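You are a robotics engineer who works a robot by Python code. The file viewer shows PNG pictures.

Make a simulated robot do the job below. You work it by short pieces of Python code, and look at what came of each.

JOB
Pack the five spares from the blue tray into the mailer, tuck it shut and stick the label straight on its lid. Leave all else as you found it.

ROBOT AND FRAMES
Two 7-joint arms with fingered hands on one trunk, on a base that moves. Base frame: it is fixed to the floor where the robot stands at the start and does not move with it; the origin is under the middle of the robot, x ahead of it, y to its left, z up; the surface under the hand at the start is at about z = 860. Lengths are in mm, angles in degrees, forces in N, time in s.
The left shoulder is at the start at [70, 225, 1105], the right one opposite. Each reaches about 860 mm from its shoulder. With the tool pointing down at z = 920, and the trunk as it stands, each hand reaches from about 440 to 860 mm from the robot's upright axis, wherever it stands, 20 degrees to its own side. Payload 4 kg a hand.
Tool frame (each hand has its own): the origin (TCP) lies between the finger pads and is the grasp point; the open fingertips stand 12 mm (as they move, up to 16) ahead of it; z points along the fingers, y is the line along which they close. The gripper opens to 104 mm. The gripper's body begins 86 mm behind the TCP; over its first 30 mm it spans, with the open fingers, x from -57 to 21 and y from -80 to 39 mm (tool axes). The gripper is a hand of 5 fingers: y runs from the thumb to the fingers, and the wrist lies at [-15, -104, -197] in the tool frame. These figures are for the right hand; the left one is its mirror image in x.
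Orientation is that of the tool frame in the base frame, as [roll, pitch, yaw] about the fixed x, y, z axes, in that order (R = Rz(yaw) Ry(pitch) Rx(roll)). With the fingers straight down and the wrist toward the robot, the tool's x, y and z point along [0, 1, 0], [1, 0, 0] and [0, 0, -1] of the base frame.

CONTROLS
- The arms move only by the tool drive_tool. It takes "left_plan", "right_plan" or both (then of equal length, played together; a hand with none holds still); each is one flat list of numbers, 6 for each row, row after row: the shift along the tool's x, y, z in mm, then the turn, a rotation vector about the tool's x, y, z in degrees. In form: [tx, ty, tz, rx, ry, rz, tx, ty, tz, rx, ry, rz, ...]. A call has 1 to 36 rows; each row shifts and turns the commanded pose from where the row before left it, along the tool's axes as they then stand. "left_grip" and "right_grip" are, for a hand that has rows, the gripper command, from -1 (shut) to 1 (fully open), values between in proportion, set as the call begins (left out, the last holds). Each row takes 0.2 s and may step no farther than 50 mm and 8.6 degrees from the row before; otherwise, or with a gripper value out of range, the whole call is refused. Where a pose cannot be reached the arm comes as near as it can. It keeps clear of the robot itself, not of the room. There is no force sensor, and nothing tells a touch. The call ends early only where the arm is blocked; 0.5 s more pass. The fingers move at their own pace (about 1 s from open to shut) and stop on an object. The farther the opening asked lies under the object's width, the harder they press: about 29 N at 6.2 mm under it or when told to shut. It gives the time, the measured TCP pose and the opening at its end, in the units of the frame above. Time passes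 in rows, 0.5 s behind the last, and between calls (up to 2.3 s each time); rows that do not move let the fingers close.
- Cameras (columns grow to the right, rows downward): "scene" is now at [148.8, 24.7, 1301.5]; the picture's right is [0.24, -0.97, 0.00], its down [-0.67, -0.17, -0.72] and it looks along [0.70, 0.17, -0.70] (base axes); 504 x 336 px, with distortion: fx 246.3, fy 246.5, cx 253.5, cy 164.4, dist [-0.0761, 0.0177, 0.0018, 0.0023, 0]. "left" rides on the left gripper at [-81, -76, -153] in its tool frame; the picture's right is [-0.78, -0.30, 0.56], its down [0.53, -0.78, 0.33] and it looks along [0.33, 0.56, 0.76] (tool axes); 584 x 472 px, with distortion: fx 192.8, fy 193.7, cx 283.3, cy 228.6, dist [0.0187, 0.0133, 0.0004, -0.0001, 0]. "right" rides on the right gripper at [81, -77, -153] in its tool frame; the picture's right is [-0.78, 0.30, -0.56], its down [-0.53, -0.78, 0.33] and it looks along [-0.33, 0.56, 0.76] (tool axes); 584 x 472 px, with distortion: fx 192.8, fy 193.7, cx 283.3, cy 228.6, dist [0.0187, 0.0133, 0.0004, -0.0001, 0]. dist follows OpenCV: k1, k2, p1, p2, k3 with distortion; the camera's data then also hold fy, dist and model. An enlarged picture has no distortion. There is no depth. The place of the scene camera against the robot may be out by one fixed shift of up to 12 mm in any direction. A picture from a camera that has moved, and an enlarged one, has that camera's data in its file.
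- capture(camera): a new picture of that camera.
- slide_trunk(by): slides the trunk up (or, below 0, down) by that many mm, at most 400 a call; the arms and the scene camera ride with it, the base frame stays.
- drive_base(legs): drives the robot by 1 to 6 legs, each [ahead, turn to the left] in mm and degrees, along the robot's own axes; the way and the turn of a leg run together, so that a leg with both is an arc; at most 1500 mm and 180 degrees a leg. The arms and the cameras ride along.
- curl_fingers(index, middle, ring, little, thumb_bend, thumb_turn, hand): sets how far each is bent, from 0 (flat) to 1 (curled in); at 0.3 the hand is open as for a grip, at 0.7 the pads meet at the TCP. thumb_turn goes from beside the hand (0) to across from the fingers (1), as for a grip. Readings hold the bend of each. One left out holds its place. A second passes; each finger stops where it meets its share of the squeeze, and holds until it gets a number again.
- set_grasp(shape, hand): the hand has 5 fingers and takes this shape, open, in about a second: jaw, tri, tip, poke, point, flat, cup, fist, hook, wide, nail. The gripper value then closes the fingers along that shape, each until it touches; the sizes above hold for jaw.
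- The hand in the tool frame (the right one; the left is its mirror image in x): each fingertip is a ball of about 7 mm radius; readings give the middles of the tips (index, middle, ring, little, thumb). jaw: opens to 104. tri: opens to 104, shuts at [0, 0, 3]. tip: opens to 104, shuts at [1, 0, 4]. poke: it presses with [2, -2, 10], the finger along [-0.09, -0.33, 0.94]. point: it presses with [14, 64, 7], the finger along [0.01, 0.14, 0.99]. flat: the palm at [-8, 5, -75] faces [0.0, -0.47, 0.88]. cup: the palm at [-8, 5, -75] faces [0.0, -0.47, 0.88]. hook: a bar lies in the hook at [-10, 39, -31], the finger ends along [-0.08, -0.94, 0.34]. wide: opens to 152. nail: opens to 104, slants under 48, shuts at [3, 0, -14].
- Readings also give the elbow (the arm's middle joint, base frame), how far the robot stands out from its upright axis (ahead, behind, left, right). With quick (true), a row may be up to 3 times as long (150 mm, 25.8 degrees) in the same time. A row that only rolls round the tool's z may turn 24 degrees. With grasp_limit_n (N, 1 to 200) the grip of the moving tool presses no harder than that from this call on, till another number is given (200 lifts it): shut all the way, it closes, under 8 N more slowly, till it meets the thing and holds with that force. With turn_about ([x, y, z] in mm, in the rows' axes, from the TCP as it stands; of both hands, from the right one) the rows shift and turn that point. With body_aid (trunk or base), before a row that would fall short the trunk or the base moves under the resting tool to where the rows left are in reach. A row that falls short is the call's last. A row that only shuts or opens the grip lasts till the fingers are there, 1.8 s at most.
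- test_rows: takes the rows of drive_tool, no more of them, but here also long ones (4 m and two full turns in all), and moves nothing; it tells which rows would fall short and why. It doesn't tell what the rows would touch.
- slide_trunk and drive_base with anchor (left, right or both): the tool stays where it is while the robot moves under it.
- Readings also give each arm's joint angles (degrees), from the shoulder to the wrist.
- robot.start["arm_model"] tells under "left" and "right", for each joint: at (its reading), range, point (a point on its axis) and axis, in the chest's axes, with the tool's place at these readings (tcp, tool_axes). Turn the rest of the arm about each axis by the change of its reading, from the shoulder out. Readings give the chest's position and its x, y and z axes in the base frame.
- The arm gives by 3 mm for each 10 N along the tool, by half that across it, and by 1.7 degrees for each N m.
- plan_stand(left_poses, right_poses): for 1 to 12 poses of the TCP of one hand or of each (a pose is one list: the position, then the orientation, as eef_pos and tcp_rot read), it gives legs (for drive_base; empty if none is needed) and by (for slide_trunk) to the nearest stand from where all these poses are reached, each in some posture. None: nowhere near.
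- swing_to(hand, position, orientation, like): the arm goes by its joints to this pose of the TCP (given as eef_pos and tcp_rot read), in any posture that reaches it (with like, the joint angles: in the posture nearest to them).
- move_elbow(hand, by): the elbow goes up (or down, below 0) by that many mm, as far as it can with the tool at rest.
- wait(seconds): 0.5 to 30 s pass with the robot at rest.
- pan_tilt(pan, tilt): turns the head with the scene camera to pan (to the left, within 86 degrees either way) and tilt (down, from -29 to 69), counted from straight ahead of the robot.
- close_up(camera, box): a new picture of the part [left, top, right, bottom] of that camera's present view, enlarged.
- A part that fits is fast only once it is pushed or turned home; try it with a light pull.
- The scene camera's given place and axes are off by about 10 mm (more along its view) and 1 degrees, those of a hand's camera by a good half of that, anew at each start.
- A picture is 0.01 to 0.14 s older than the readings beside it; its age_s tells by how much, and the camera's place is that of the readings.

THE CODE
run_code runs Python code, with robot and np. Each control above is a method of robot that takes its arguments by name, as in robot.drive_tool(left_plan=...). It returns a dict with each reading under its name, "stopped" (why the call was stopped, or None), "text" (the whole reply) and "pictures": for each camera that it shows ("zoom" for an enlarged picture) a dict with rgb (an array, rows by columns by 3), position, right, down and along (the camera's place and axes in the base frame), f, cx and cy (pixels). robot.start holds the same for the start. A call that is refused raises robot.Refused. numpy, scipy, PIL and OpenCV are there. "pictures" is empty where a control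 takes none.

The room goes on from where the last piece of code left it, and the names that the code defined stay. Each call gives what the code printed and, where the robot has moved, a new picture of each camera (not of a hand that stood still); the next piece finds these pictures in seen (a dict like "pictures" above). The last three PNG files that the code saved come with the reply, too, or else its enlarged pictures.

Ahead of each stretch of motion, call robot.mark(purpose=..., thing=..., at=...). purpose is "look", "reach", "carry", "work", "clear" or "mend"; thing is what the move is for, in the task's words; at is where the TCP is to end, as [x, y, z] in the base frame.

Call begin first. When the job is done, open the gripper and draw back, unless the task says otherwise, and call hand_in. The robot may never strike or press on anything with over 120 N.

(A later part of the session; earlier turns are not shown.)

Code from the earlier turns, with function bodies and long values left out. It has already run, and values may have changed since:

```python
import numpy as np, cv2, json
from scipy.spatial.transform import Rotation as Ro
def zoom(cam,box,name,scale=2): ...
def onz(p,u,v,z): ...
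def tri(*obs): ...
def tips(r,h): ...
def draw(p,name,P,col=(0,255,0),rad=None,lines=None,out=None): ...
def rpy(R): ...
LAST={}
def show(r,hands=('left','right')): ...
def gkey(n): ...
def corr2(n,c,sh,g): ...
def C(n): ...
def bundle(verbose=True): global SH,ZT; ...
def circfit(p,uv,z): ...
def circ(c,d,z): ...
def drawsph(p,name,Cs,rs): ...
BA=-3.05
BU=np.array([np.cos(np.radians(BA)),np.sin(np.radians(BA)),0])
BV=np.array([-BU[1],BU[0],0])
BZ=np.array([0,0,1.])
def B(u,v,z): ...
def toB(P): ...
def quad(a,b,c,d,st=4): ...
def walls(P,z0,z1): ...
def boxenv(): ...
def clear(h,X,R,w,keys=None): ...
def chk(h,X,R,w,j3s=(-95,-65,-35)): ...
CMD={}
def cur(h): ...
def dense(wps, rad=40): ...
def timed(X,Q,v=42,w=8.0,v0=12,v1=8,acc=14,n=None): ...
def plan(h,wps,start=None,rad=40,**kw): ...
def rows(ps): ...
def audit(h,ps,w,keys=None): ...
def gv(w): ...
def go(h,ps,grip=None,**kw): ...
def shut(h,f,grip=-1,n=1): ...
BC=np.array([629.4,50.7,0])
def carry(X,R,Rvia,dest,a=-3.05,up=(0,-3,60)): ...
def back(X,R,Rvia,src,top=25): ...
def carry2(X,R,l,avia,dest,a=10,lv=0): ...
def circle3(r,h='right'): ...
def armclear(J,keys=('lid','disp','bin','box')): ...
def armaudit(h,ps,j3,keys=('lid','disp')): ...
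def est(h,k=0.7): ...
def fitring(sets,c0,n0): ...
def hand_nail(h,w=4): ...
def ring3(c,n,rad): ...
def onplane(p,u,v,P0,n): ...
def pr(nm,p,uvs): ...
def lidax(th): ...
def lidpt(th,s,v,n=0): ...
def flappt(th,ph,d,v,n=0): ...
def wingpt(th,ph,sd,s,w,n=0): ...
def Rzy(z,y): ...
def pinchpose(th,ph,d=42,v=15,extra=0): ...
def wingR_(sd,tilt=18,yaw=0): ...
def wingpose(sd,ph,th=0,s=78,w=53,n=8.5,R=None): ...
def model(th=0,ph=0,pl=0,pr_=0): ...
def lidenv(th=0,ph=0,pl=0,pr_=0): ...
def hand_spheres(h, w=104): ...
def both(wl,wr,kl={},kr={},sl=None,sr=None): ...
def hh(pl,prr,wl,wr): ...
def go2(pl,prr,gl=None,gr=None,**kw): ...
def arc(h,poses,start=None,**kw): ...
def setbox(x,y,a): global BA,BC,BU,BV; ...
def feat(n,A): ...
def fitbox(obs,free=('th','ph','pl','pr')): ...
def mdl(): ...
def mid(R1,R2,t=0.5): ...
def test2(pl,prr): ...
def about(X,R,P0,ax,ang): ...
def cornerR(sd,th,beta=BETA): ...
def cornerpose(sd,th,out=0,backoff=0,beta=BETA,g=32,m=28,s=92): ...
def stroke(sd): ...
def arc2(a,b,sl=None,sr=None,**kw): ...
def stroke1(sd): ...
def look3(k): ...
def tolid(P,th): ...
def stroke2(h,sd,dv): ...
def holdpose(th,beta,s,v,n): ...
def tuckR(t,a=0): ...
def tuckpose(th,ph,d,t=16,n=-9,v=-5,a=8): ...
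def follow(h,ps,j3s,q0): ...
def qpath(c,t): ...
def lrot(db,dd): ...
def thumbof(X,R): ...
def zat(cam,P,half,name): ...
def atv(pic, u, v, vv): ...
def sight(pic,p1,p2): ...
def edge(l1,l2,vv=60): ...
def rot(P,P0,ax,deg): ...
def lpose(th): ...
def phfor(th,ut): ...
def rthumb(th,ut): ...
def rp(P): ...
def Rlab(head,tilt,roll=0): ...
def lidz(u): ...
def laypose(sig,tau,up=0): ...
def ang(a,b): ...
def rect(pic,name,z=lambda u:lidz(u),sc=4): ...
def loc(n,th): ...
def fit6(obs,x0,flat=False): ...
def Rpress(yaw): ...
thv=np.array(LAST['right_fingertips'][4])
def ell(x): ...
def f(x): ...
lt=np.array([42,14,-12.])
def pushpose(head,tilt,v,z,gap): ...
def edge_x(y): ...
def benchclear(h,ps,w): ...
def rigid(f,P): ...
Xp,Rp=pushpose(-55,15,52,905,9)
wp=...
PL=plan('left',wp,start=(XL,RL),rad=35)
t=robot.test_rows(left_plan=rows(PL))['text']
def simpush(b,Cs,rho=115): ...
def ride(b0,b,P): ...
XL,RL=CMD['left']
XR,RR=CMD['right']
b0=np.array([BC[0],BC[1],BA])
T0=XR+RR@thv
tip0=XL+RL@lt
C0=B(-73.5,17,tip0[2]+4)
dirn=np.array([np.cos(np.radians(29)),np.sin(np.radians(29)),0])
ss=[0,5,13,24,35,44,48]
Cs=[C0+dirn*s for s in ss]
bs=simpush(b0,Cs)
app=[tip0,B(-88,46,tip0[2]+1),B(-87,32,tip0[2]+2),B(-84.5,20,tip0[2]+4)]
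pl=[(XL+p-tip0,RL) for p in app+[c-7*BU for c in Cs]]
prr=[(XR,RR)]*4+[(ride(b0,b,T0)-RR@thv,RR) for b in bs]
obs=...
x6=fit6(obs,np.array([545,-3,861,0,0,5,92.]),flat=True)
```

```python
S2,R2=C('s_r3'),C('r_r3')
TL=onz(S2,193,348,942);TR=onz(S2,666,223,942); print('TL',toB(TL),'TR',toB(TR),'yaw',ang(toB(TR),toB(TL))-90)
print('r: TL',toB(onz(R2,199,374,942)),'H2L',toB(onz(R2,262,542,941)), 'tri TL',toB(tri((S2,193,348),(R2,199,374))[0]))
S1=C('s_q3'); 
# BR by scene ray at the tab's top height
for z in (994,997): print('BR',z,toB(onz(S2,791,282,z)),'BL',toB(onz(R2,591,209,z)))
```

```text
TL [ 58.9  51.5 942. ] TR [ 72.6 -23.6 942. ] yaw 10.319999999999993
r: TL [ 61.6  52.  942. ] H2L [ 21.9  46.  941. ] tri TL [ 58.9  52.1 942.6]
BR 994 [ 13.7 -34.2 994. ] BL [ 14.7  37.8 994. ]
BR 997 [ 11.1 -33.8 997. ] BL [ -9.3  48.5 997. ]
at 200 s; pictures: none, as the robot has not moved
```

```python
XL,RL=CMD['left']; XR,RR=CMD['right']; b0=np.array([BC[0],BC[1],BA]); T0=XR+RR@thv
tip0=XL+RL@lt; print(toB(tip0))
C0=B(-73.5,-20,tip0[2]+3); dirn=np.array([np.cos(np.radians(25)),np.sin(np.radians(25)),0])
ss=[0,6,16,29,43,56,65,69]; Cs=[C0+dirn*s for s in ss]; bs=simpush(b0,Cs,70); print(np.round(bs[-1],1))
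app=[tip0,B(-85.5,9,tip0[2]+1),B(-86.5,-7,tip0[2]+2),B(-84.5,-19,tip0[2]+3)]
pl=[(XL+p-tip0,RL) for p in app+[c-7*BU for c in Cs]]
prr=[(XR,RR)]*4+[(ride(b0,b,T0-BV*10*i/7)-RR@thv,RR) for i,b in enumerate(bs)]
print(hh(pl,prr,10,13),benchclear('left',pl,10)); t=robot.test_rows(left_plan=rows(pl),right_plan=rows(prr))['text']; print(t[:60])
if t.startswith('every row') and benchclear('left',pl,10)[0]>3 and min(hh(pl,prr,10,13))>12:
    robot.mark(purpose='mend',thing='mailer: slide it back to its place',at=[float(x) for x in pl[-1][0]])
    r=go2(pl,prr); setbox(*bs[-1])
    zoom('scene',[155,90,305,220],'s_r4'); draw(C('s_r4'),'s_r4',None,lines=mdl()[:3]); zoom('right',[0,200,420,472],'r_r4'); zoom('right',[190,235,330,345],'r_r5')
```

```text
[-83.2  14.5 909. ]
[608.4  23.4   2.7]
[39, 37, 34, 33, 32, 32, 32, 32, 32, 32, 32, 32] (14, 11, 15)
every row is in reach
left fingertips at the last pose, as n
t 202.5 stopped None
left [501.1, -30.9, 894.3] [104.9, -0.2, 35.0] w 10.5 q [-10.1, 2.8, -15.4, 89.1, 130.6, -51.3, -126.8] elb [99.1, 236.0, 925.0]
right [603.0, 29.6, 995.1] [122.0, -0.1, 89.9] w 11.7 q [37.7, 15.4, -82.5, 105.8, -55.1, -84.4, 85.7] elb [338.1, -292.5, 1000.1]
   err L [ 2.   0.5 -1.1] R [1.2 0.7 2.1]
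at 202 s; pictures: scene, right, left, s_r4.png, r_r4.png, r_r5.png
```

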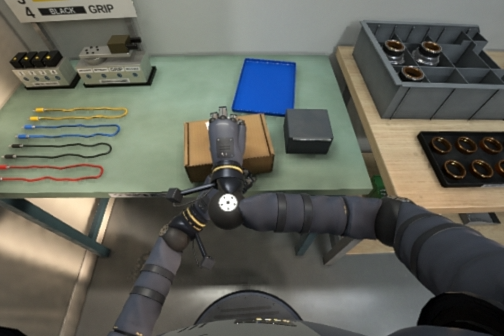

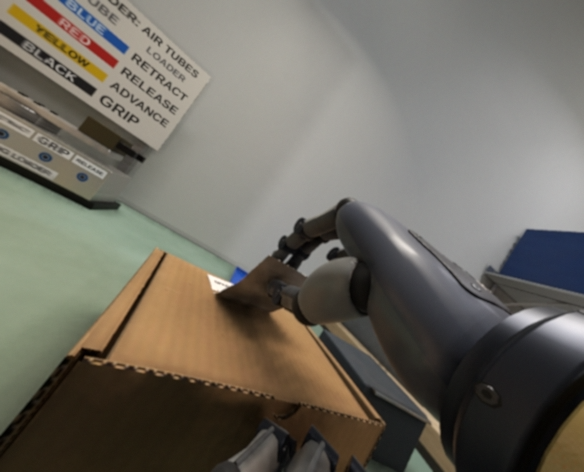

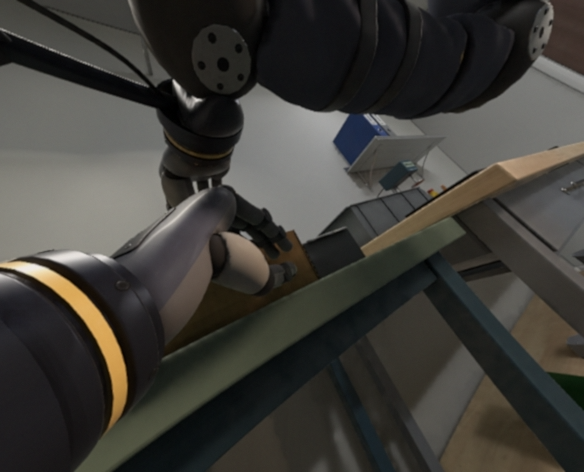

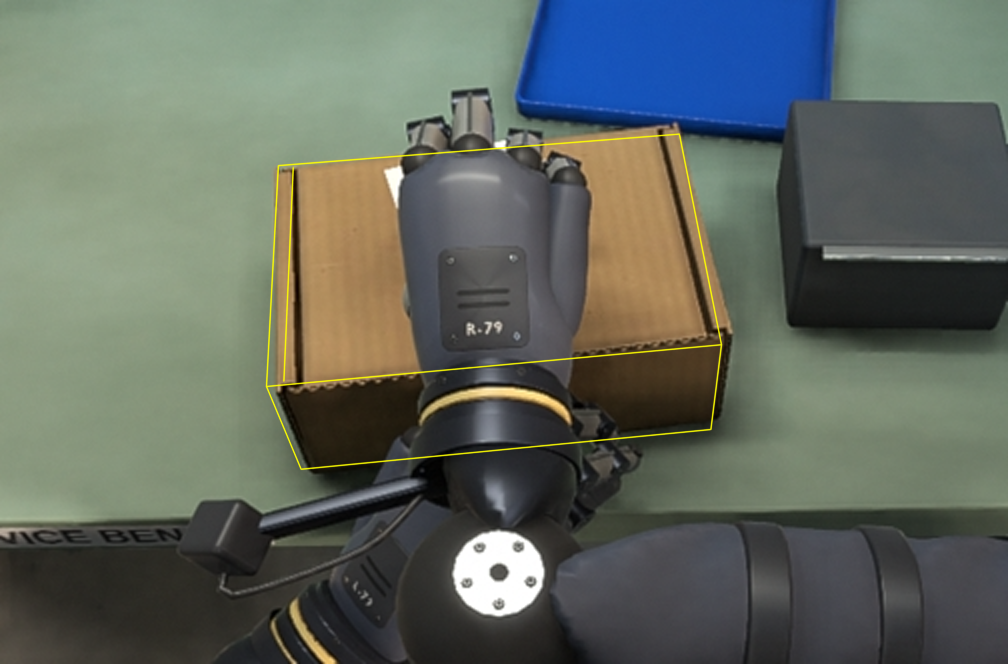

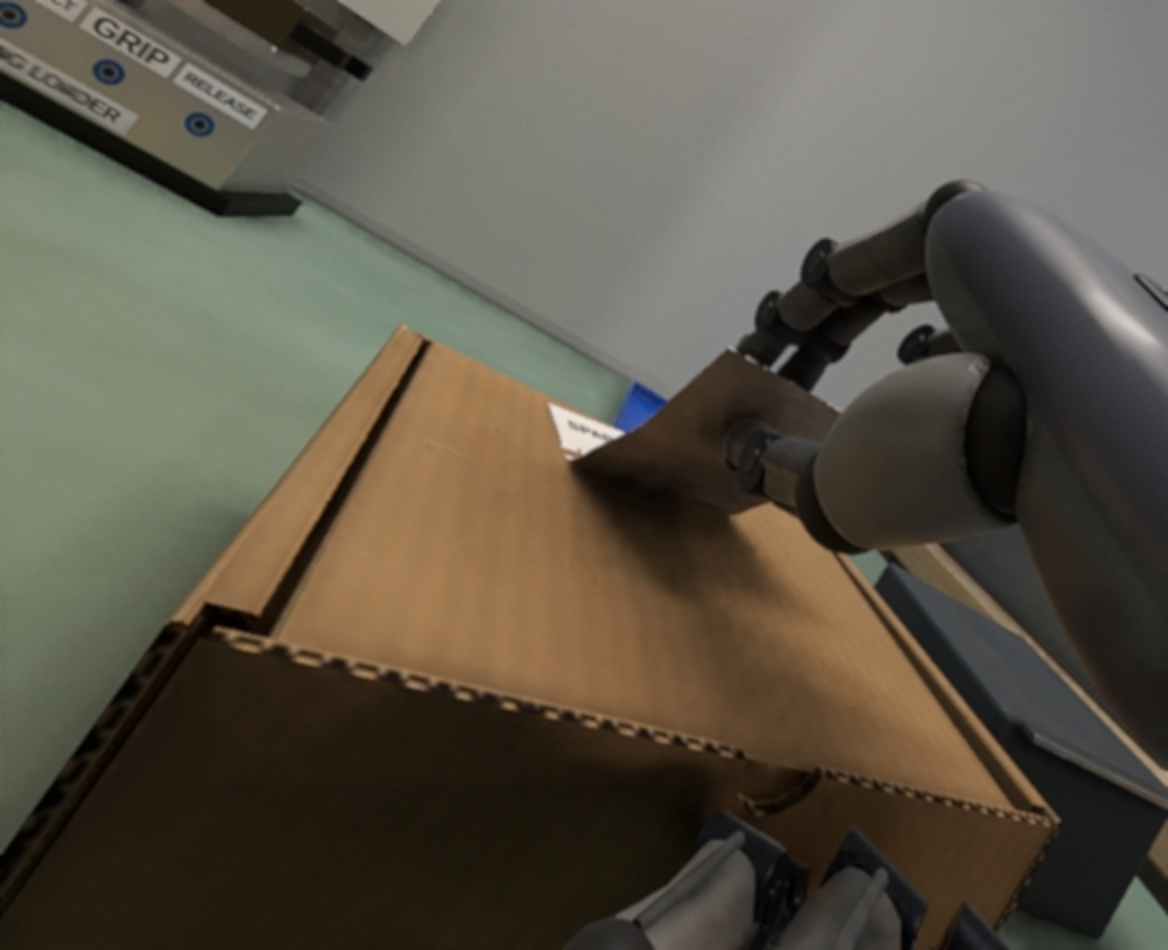

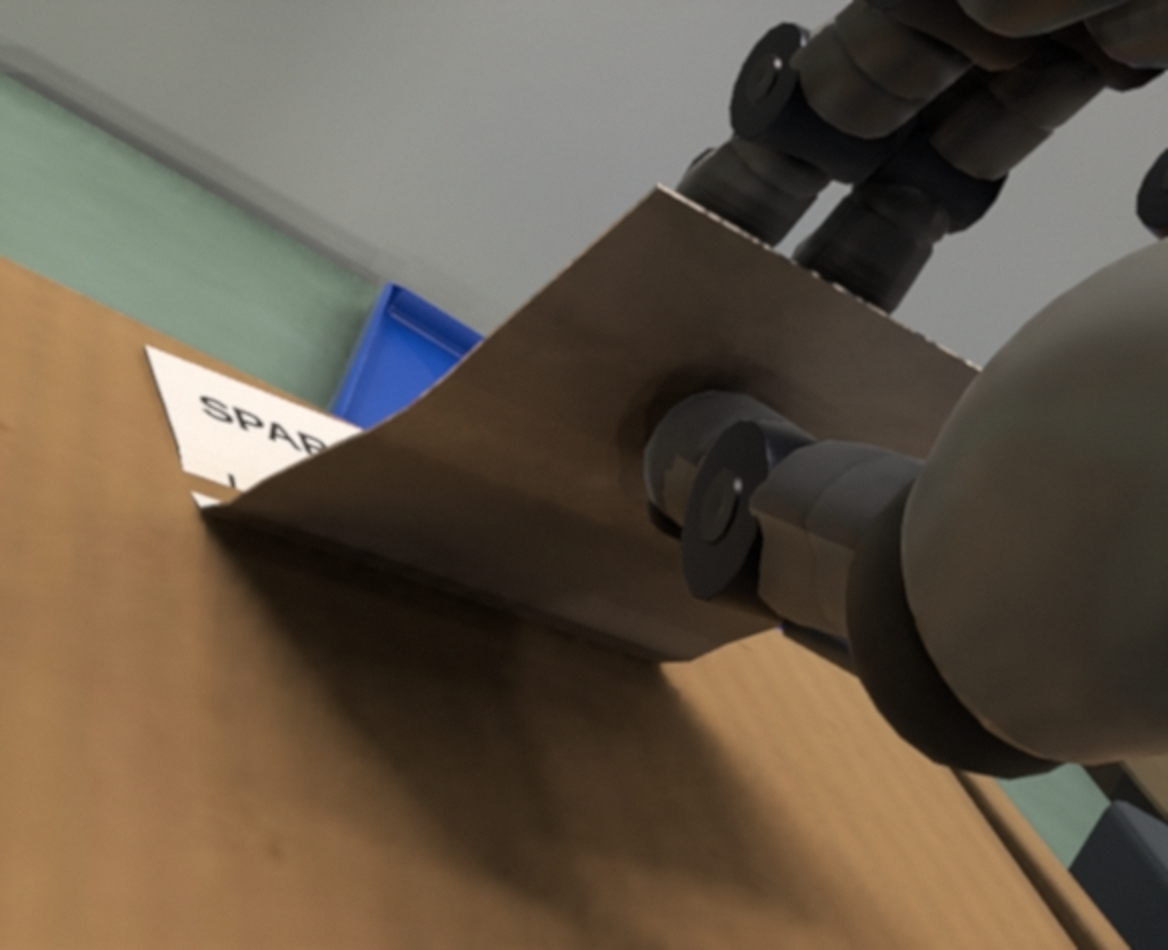

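```python
obs=[('s_r4','BtL',277,167),('s_r4','BtR',677,123),('s_r4','FtL',274,389),('s_r4','FtR',733,333),('s_r4','FbL',308,473),('s_r4','FbR',722,417),
('r_r4','BtL',402,324),('r_r4','FtL',170,627),('r_r4','FtR',1060,821),('r_r4','notchL',743,754),('r_r4','notchR',819,769)]
x6=fit6(obs,np.array([610,20,861,0,0,4,92.]),flat=True); setbox(x6[0],x6[1],x6[5]); lidenv(92,88,90,90)
R2=C('r_r5'); print('TL',toB(onz(R2,145,345,942)),'H2L',toB(onz(R2,203,510,941)),'scene TL',toB(onz(C('s_r4'),384,169,942)))
print('right tips',[toB(t) for t in tips(LAST,'right')[[0,1,4]]])
XL,RL=est('left'); XR,RR=est('right'); R1=Rpress(BA)
wp=[(XL-RL[:,2]*25-BU*22-BZ*3,RL),(B(-150,75,888),RL),(B(-110,190,912),mid(RL,R1,0.12)),(B(10,170,1000),mid(RL,R1,0.7)),(B(52,70,1020),R1),(B(48,10,1000),R1),(B(46,10,966),R1)]
PL=plan('left',wp,start=(XL,RL),rad=35)
ws=np.minimum(10+np.arange(len(PL))*20,104)
print(len(PL),[hh([p],[(XR,RR)],w,13)[0] for p,w in zip(PL,ws)]); print([clear('left',*p,w,('box',))['box'][0] for p,w in zip(PL,ws)]); print([benchclear('left',[p],w)[0] for p,w in zip(PL,ws)])
print(robot.test_rows(left_plan=rows(PL))['text'][:200])
```

```text
pos [610.7  21.6 861. ] rpy [-0.  -0.   5.3] th 92.0 res [1.9 0.9 0.4 1.5 1.  2.1 0.8 1.8 1.1 0.7 0.7]
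TL [ 59.   52.6 942. ] H2L [ 20.  46. 941.] scene TL [ 60.1  51.2 942. ]
right tips [array([   4. ,   15.7, 1003.5]), array([   3.9,   -1.2, 1004.4]), array([-11.9,   9.2, 980.7])]
20 [33, 33, 29, 39, 31, 27, 43, 65, 79, 91, 102, 98, 88, 73, 49, 29, 29, 34, 34, 31]
[3, 17, 32, 34, 31, 28, 35, 51, 50, 51, 55, 61, 67, 72, 77, 73, 65, 54, 33, 20]
[13, 11, 27, 37, 43, 40, 34, 22, 13, 29, 49, 69, 89, 108, 123, 136, 142, 130, 108, 94]
every row is in reach
left fingertips at the last pose, as now bent (base frame): [[651.0, 23.0, 963.0], [668.0, 25.0, 963.0], [684.0, 26.0, 966.0], [699.0, 25.0, 979.0], [654.0, 49.0, 963.0]]
at 202 s; pictures: scene
```

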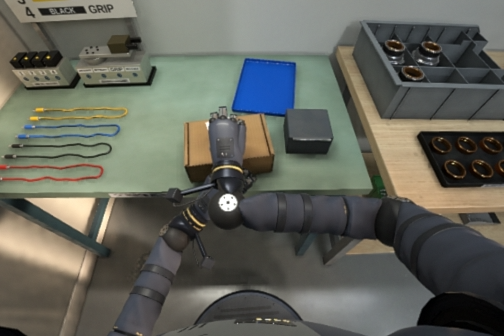

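```python
wp=[(XL-RL[:,2]*25-BU*22-BZ*3,RL),(B(-148,75,888),RL),(B(-108,185,915),mid(RL,R1,0.14)),(B(15,160,1000),mid(RL,R1,0.72)),(B(52,60,1008),R1),(B(48,10,988),R1)]
PL=plan('left',wp,start=(XL,RL),rad=35)
print(len(PL),hh(PL,[(XR,RR)]*len(PL),10,13),[clear('left',*p,10,('box',))['box'][0] for p in PL],benchclear('left',PL,10))
t=robot.test_rows(left_plan=rows(PL))['text']
if t.startswith('every row') and min(hh(PL,[(XR,RR)]*len(PL),10,13))>15:
    robot.mark(purpose='mend',thing='mailer: hold its lid down',at=[float(x) for x in PL[-1][0]])
    r=go('left',PL)
    zoom('left',[230,130,520,400],'l_s1'); zoom('right',[190,235,330,345],'r_s1'); zoom('scene',[175,95,285,185],'s_s1')
```

```text
19 [33, 36, 38, 39, 44, 44, 58, 78, 86, 94, 108, 124, 117, 101, 75, 49, 30, 27, 26] [3, 18, 35, 37, 34, 31, 43, 59, 54, 50, 50, 53, 58, 58, 56, 56, 53, 44, 40] (13, 0, 15)
t 206.6 stopped None
left [655.5, 35.6, 989.3] [179.1, 0.0, 5.0] w 10.5 q [63.0, 21.6, -55.7, 74.5, 84.7, -75.9, -43.9] elb [422.1, 330.4, 1121.5]
   tips [[-6.0, 12.3, 4.1], [11.3, 12.7, 4.0], [26.6, 12.3, -0.1], [43.3, 14.5, -12.9], [0.0, -12.9, 3.4]]  err [-2.  -0.4  1.3]
at 207 s; pictures: scene, left, l_s1.png, r_s1.png, s_s1.png
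```

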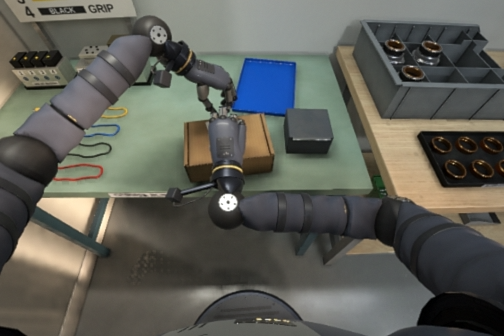

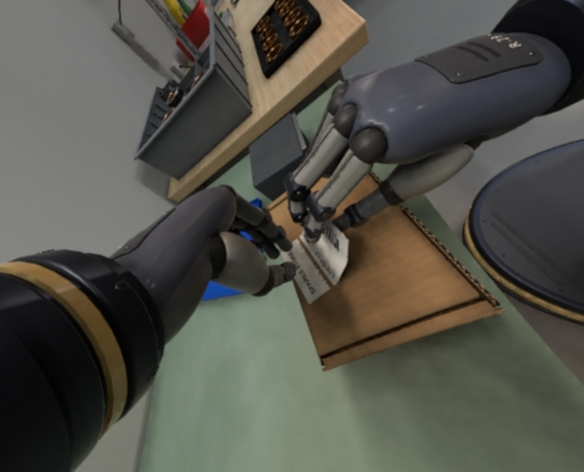

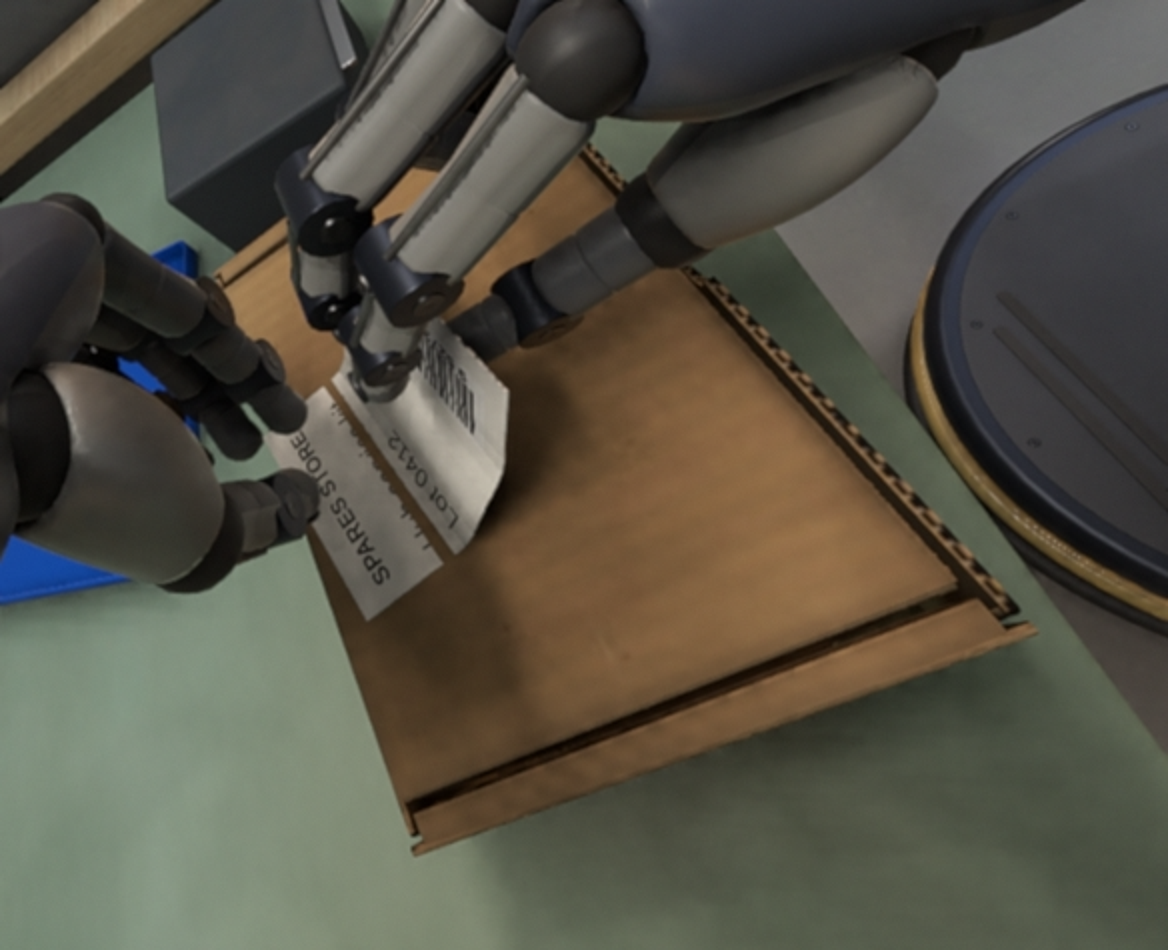

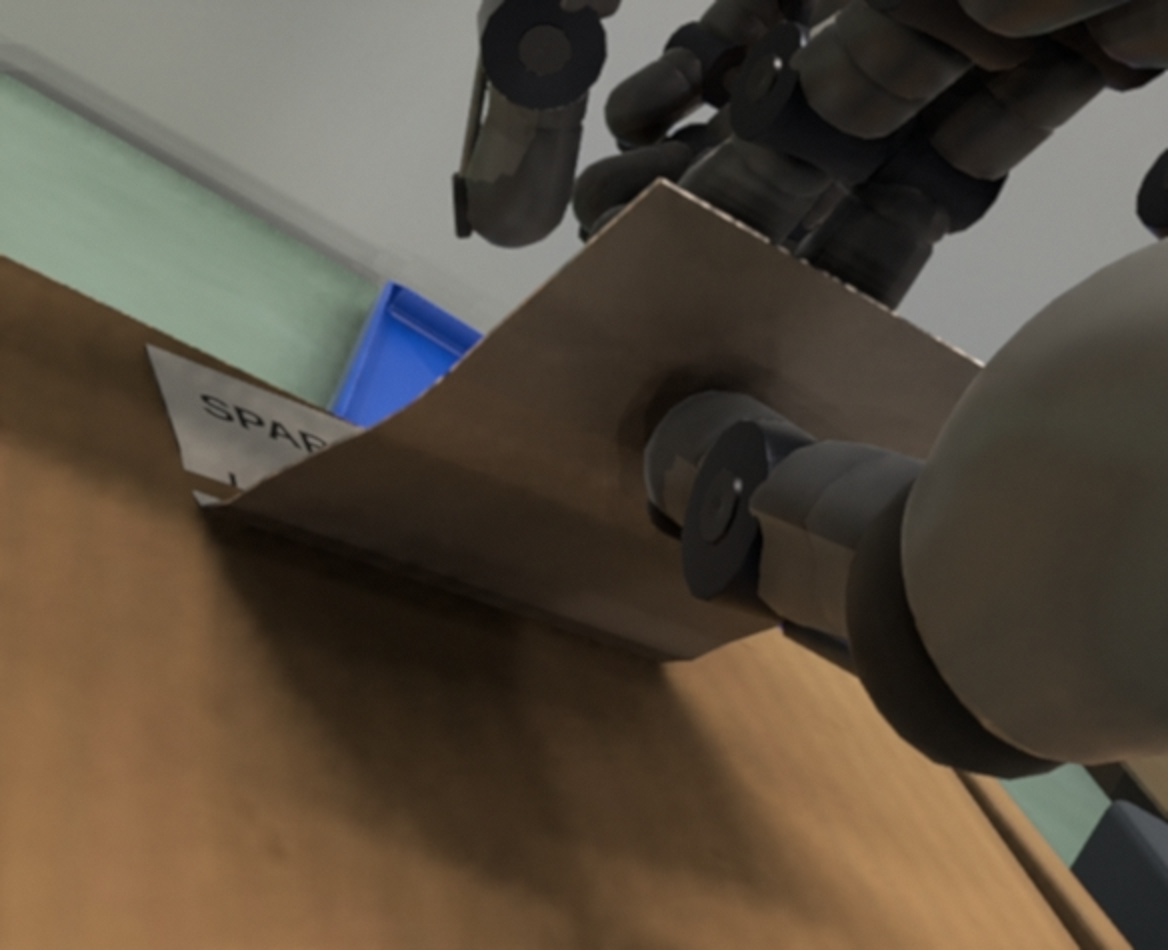

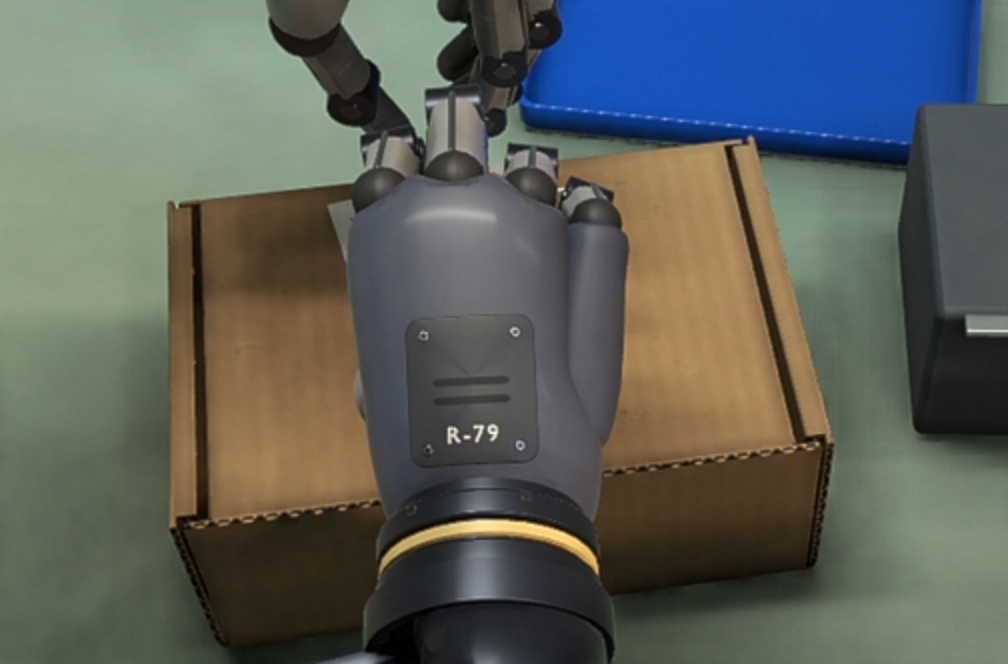

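```python
L2,R2=C('l_s1'),C('r_s1'); Q={}
for n,o in dict(BL=[(L2,508,391),(R2,661,179)],H1L=[(L2,503,470),(R2,420,398)],H2L=[(L2,456,555),(R2,205,507)],TL=[(L2,368,621),(R2,146,344)]).items():
    P,e=tri(*o); Q[n]=P; print(n,toB(P),e)
print('thumb',toB(tips(LAST,'right')[4]),'TCP',toB(cur('right')[0]))
for a,b in (('H2L','H1L'),('H1L','BL')):
    d=toB(Q[b])-toB(Q[a]); print(a,b,np.linalg.norm(d).round(1),np.degrees(np.arctan2(d[2],-d[0])).round(1))
rect('l_s1','rect_l')
```

```text
BL [ -18.5   38.  1003.6] [1.2, 1.2]
H1L [ -4.   40.5 970.1] [0.9, 0.9]
H2L [ 25.3  44.3 939.1] [0.1, 0.1]
TL [ 58.4  51.8 942.3] [1.0, 1.0]
thumb [-11.6   9.1 980.5] TCP [ -6.6   8.5 994.9]
H2L H1L 42.9 46.7
H1L BL 36.6 66.5
at 207 s; pictures: rect_l.png
```

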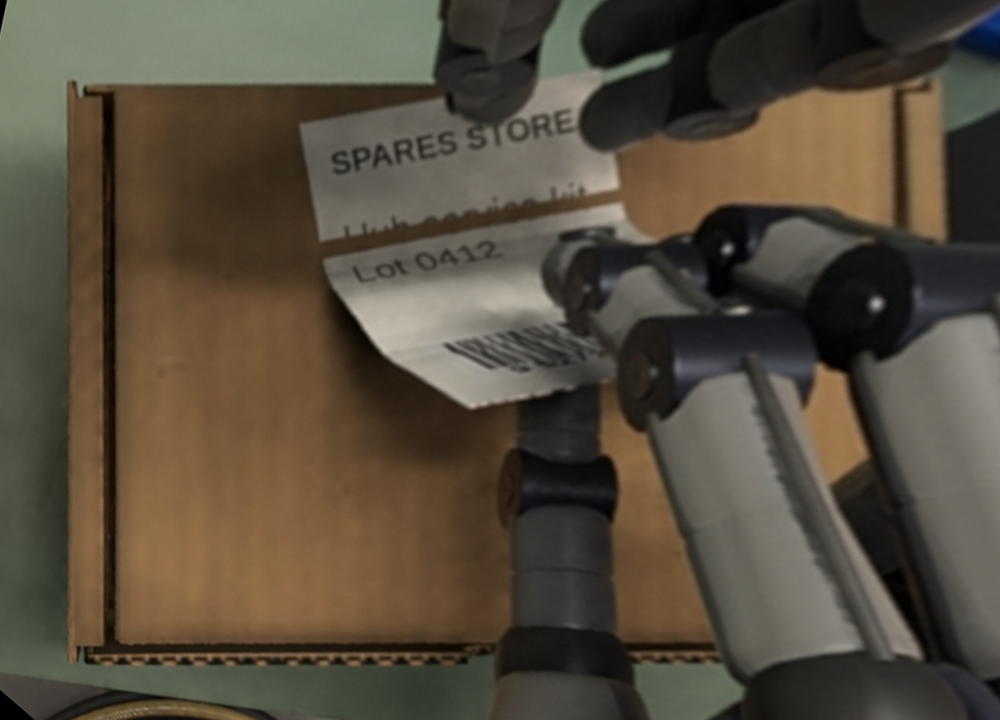

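```python
XL,RL=CMD['left']; XR,RR=est('right')
lyaw=BA+10.3; RN=Rlab(lyaw,38); Pn=B(-17.4,-1.6,983.6); XN=Pn-RN[:,2]*3
pl=plan('left',[(B(42,10,975),RL),(B(42,10,948.3),RL)],start=(XL,RL),n=8,v1=10,rad=10)
prr=plan('right',[(XN,RN)],start=(XR,RR),n=6)+[(XN,RN)]*2
print([np.round(toB(p[0])) for p in pl],hh(pl,prr,104,13)); t=robot.test_rows(left_plan=rows(pl),right_plan=rows(prr))['text']; print(t[:50])
if t.startswith('every row') and min(hh(pl,prr,104,13))>10:
    robot.mark(purpose='mend',thing='label: pinch its end again',at=[float(x) for x in XN])
    r=go2(pl,prr,gl=1.0); print([toB(t) for t in tips(r,'left')],toB(tips(r,'right')[4]))
    zoom('left',[230,110,520,400],'l_t1'); zoom('right',[170,215,350,345],'r_t1'); zoom('scene',[175,95,285,185],'s_t1')
```

```text
[array([ 48.,  10., 988.]), array([ 46.,  10., 985.]), array([ 44.,  10., 980.]), array([ 43.,  10., 974.]), array([ 42.,  10., 968.]), array([ 42.,  10., 961.]), array([ 42.,  10., 956.]), array([ 42.,  10., 952.]), array([ 42.,  10., 948.])] [37, 36, 33, 30, 28, 28, 27, 27, 27]
every row is in reach
left fingertips at the last 
t 208.4 stopped None
left [652.4, 35.1, 951.1] [178.7, -0.3, 5.0] w 97.1 q [59.3, 21.5, -56.3, 73.8, 83.2, -72.6, -46.4] elb [414.3, 330.3, 1103.9]
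right [590.9, 16.6, 985.6] [128.2, 0.1, 105.5] w 11.7 q [41.0, 28.4, -83.4, 116.0, -43.9, -68.8, 87.0] elb [336.9, -365.3, 1028.2]
   err L [ 0.8 -0.3  2.8] R [-0.3 -1.2  0.2]
[array([ 37. , -49.1, 949. ]), array([ 54.4, -49. , 948.1]), array([ 69.8, -50.4, 953. ]), array([ 84.6, -47.4, 972. ]), array([ 43.1,  68.3, 949.8])] [-26.6  -4.3 971.8]
at 210 s; pictures: scene, right, left, l_t1.png, r_t1.png, s_t1.png
```

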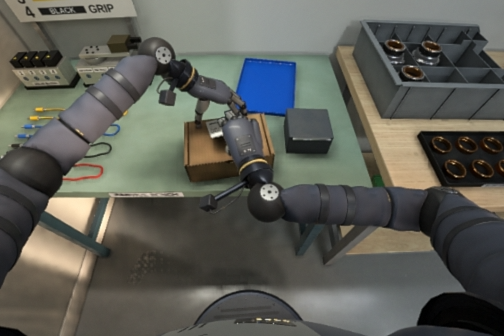

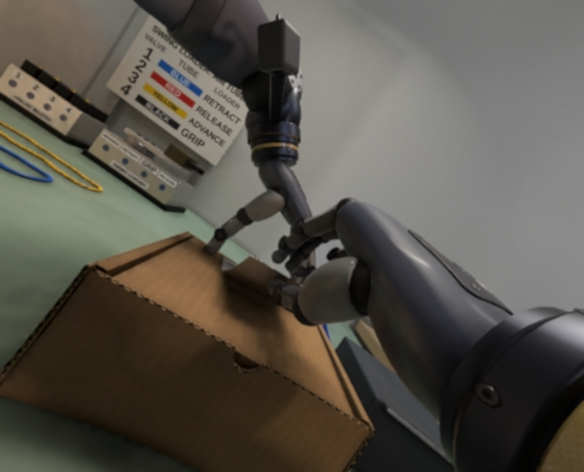

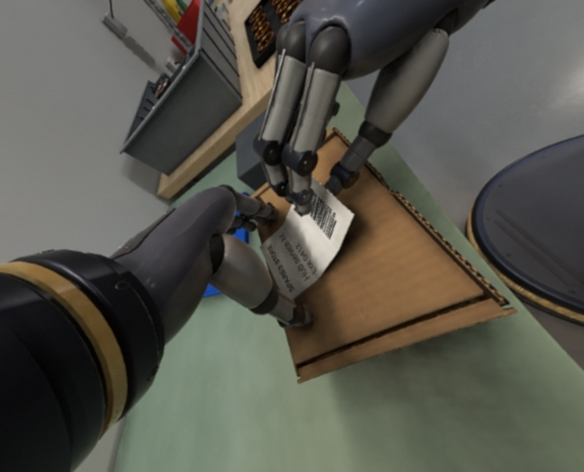

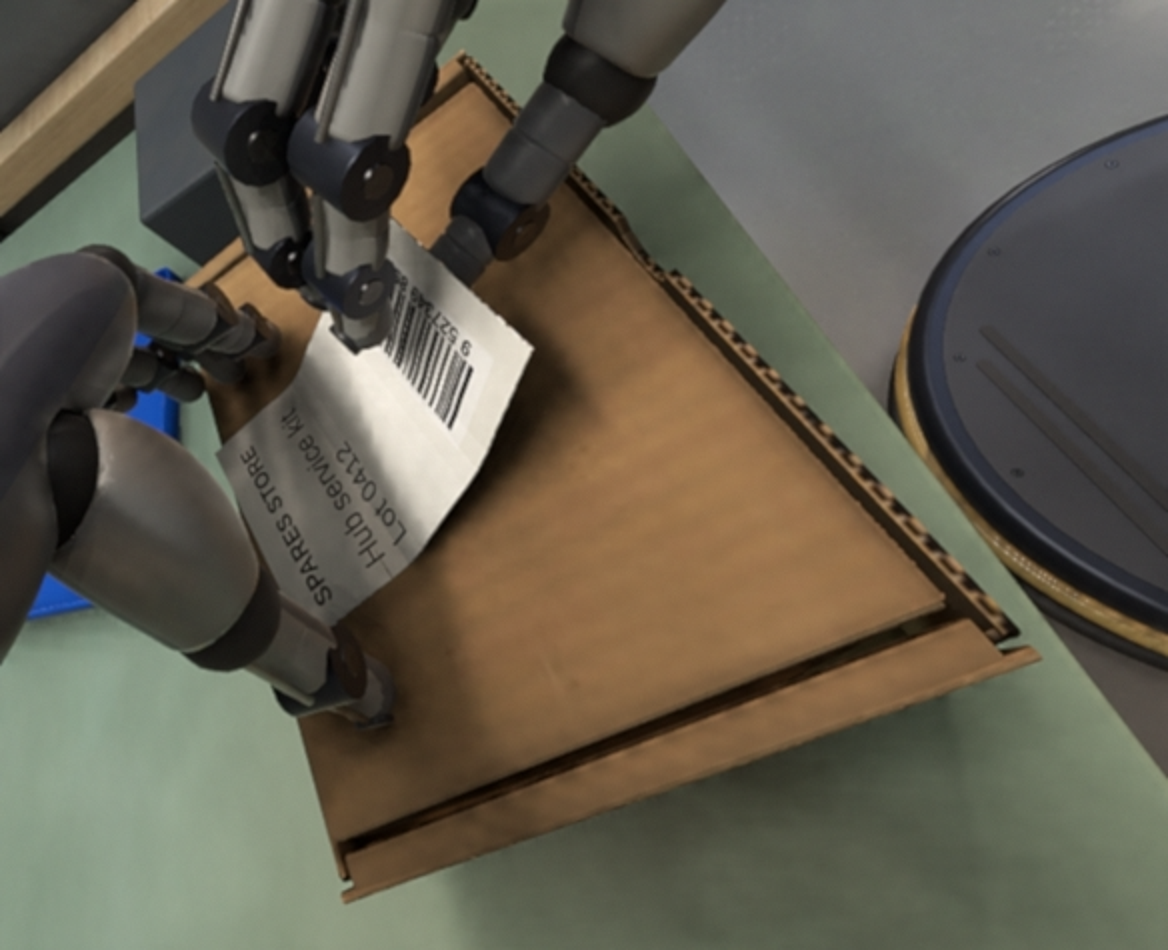

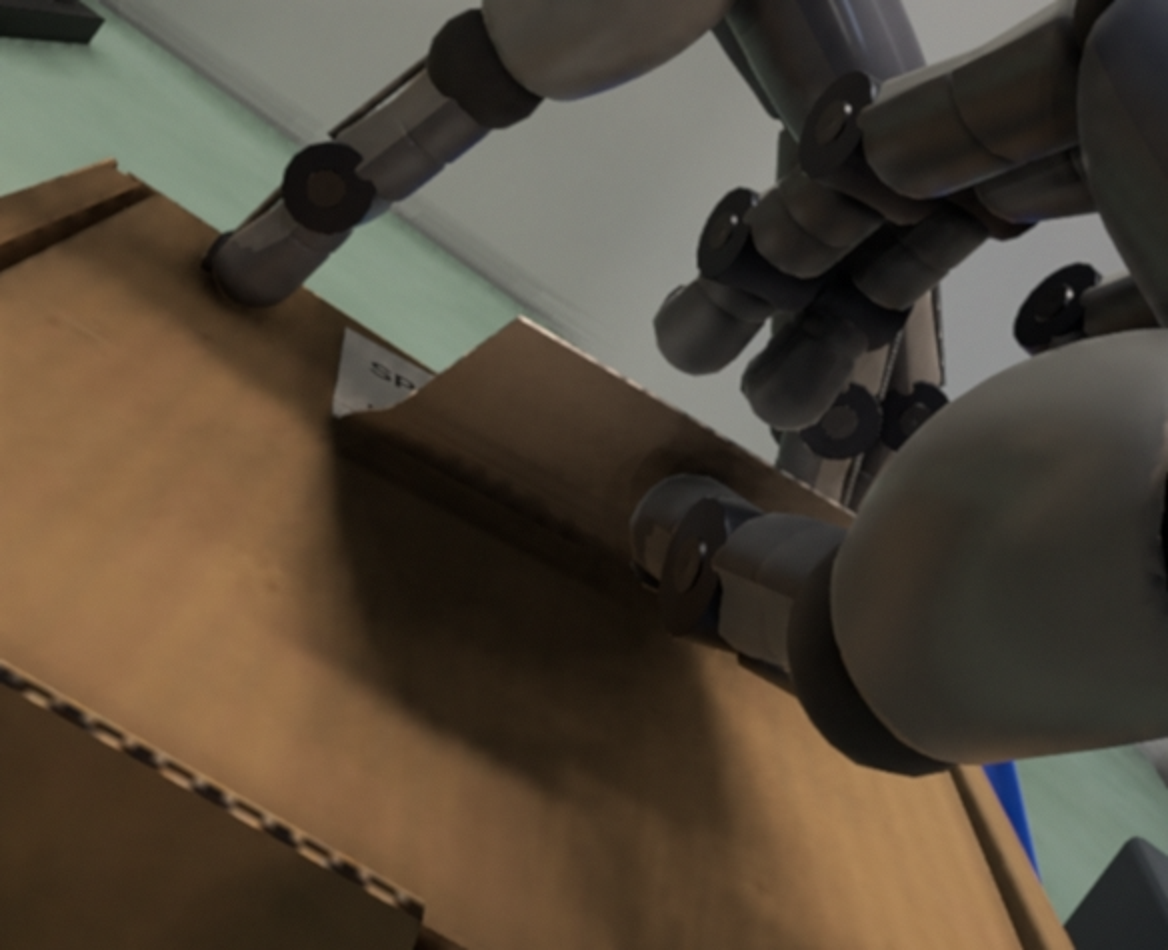

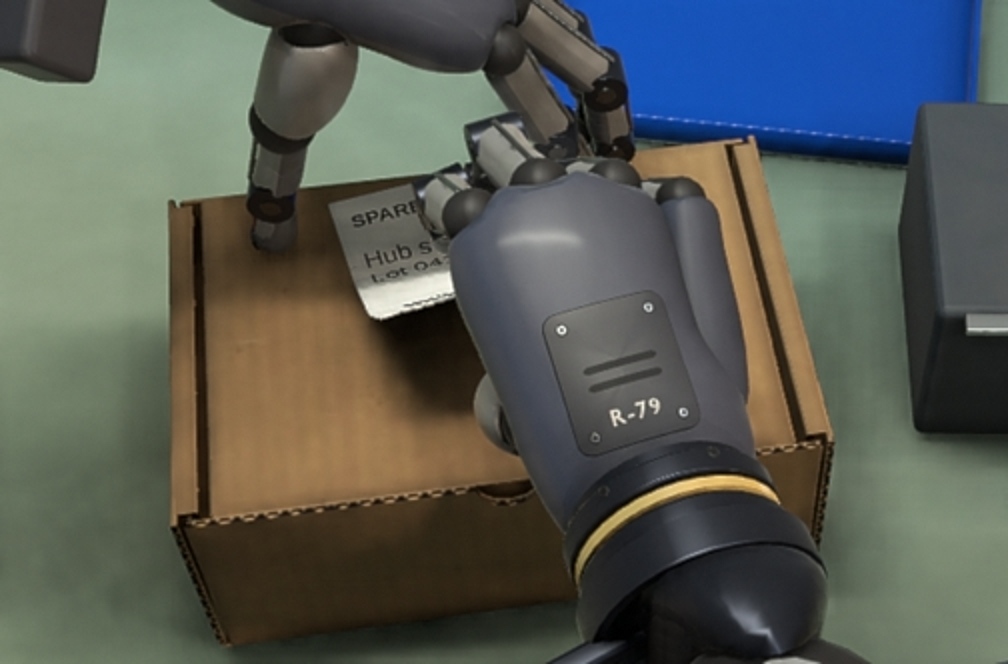

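```python
L2,R2,S2=C('l_t1'),C('r_t1'),C('s_t1'); Q={}; X,R=cur('right')
for n,o in dict(BL=[(L2,534,348),(R2,520,316),(S2,371,319)],H1L=[(L2,480,470),(R2,405,403)],TL=[(R2,346,328),(S2,328,202)]).items():
    P,e=tri(*o); Q[n]=P; print(n,toB(P),e,'tool',R.T@(P-X))
print(LAST['right_fingertips'])
```

```text
BL [-37.4  35.2 987. ] [0.9, 0.4, 0.7] tool [40.8 -5.1 -8.9]
H1L [-11.   39.  960.4] [0.3, 0.3] tool [40.  -9.6 28.5]
TL [ 60.6  51.7 941.7] [0.6, 0.6] tool [39.7 20.7 97.2]
[[8.1, 12.5, 4.2], [-8.8, 14.1, 4.9], [-24.6, -7.2, -55.0], [-35.9, -8.8, -61.3], [0.1, -14.9, 3.4]]
at 210 s; pictures: none, as the robot has not moved
```

```python
robot.mark(purpose='mend',thing='label: pinch its end again',at=[float(x) for x in XN])
r=shut('right',12,n=5); print(r['right_bend'])
zoom('left',[250,130,430,330],'l_t2'); zoom('right',[170,215,350,345],'r_t2')
```

```text
t 211.7 stopped None
right [591.0, 16.4, 985.4] [128.2, 0.1, 105.5] w 0.0 q [41.0, 28.3, -83.3, 116.1, -43.8, -68.8, 86.9] elb [336.9, -365.3, 1028.2]
   tips [[9.4, 3.5, 4.2], [-7.9, 5.2, 4.2], [-24.5, -7.1, -62.6], [-35.9, -7.9, -67.8], [-0.9, -6.1, 2.3]]
[0.7, 0.71, 1.0, 1.0, 0.7, 1.0]
at 212 s; pictures: scene, right, left, l_t2.png, r_t2.png
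```

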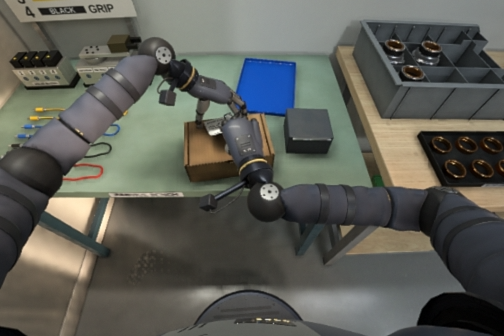

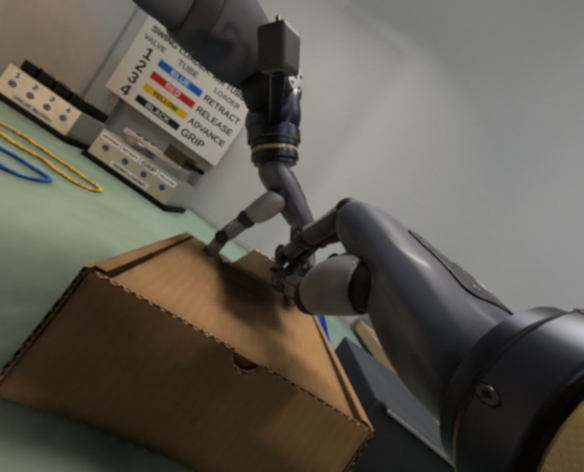

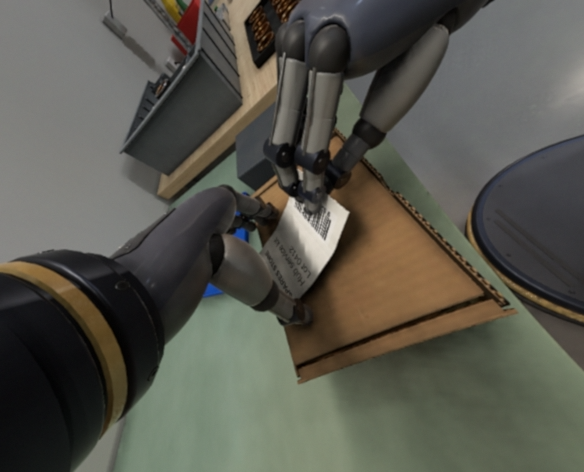

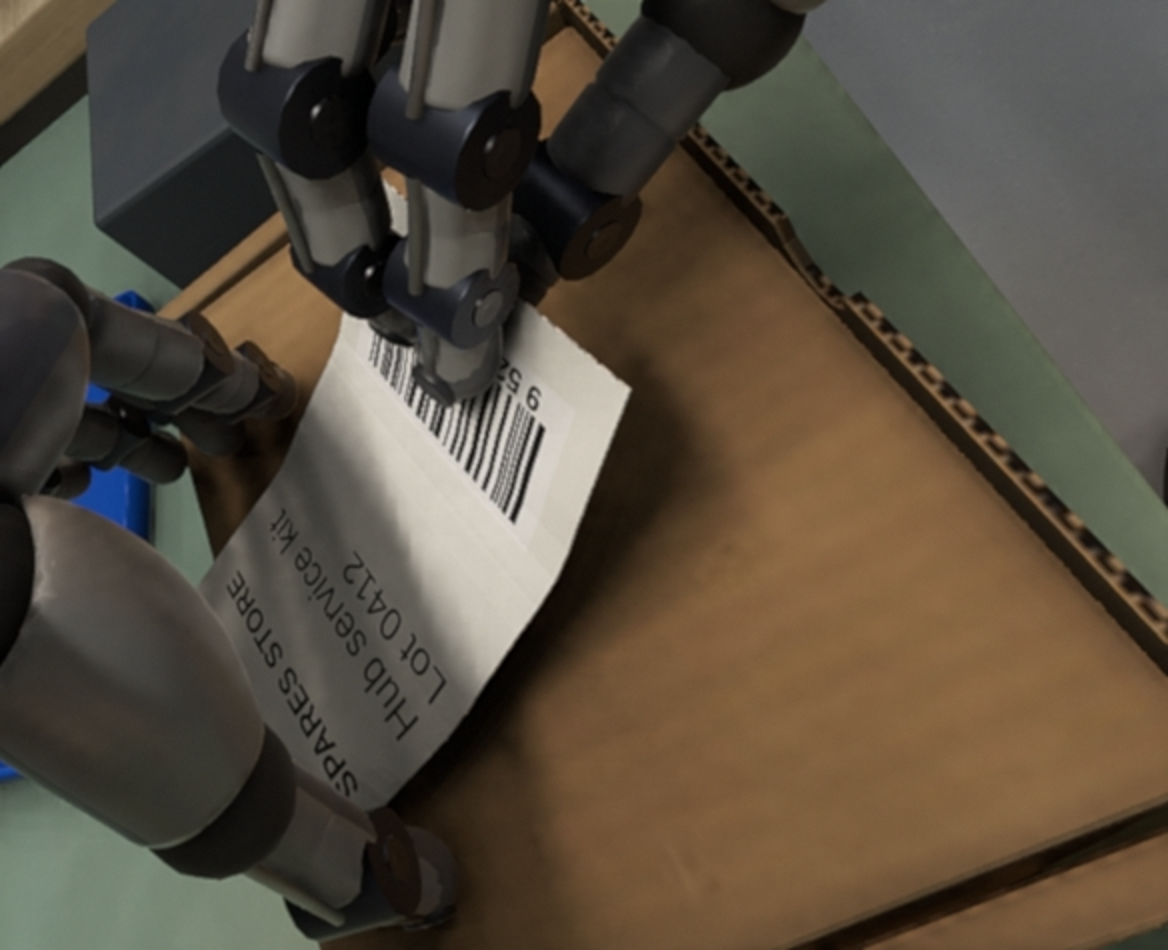

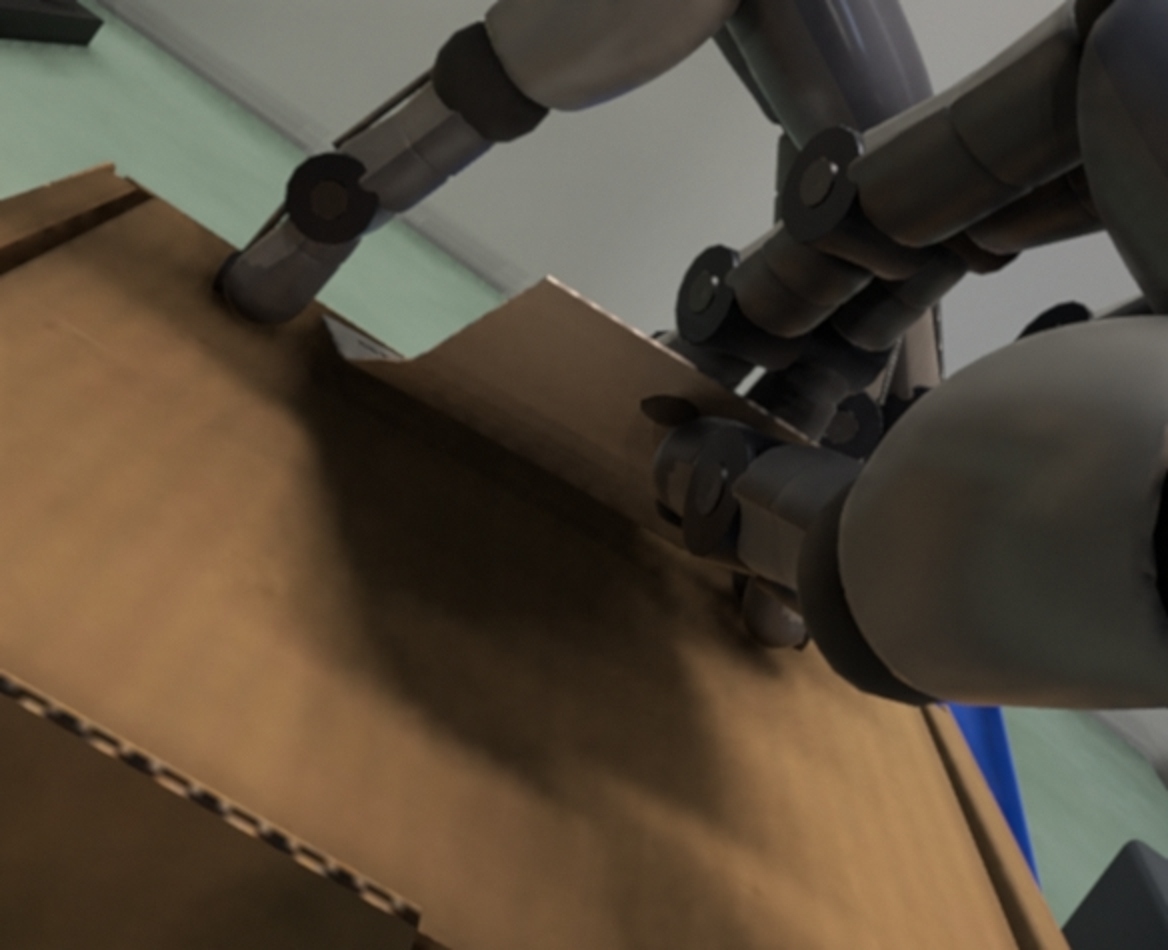

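```python
XR,RR=CMD['right']
FE=np.array([0.8,-32.2,97.4]); HG=np.array([1.2,-2.5,28.])
RH=Rlab(BA,12); XH=B(56,1,lidz(57)+9)-RH@FE
R_a=Rlab(lyaw,24); X_a=XR+np.array([-12*np.cos(np.radians(lyaw)),-12*np.sin(np.radians(lyaw)),17])
ps=plan('right',[(X_a,R_a),(XH,RH)],start=(XR,RR),rad=8,n=8); print([np.round(toB(p[0])) for p in ps]); print(hh([CMD['left']]*len(ps),ps,100,0))
robot.mark(purpose='mend',thing='label: peel it off to lay it straight',at=[float(x) for x in XH])
r=go('right',ps)
zoom('left',[230,110,520,400],'l_t3'); zoom('right',[150,195,370,365],'r_t3'); zoom('scene',[175,95,285,185],'s_t3')
```

```text
[array([-20.,  -2., 985.]), array([-22.,  -2., 988.]), array([-24.,  -3., 992.]), array([-28.,  -4., 998.]), array([ -31.,   -3., 1001.]), array([ -32.,   -2., 1002.]), array([ -32.,   -1., 1002.]), array([ -32.,   -0., 1002.]), array([ -33.,    0., 1002.])]
[30, 32, 36, 41, 43, 44, 44, 45, 45]
t 214.5 stopped None
right [576.2, 17.9, 1002.5] [101.7, 0.0, 95.2] w 0.0 q [33.4, 20.0, -87.2, 100.7, -82.2, -81.5, 101.0] elb [315.9, -319.4, 988.6]
   tips [[8.5, 5.5, 4.5], [-7.9, 5.2, 4.2], [-25.5, -5.0, -66.2], [-37.6, -5.2, -69.9], [-0.9, -6.1, 2.3]]  err [-2.  -0.9  0.2]
at 216 s; pictures: scene, right, left, l_t3.png, r_t3.png, s_t3.png
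```

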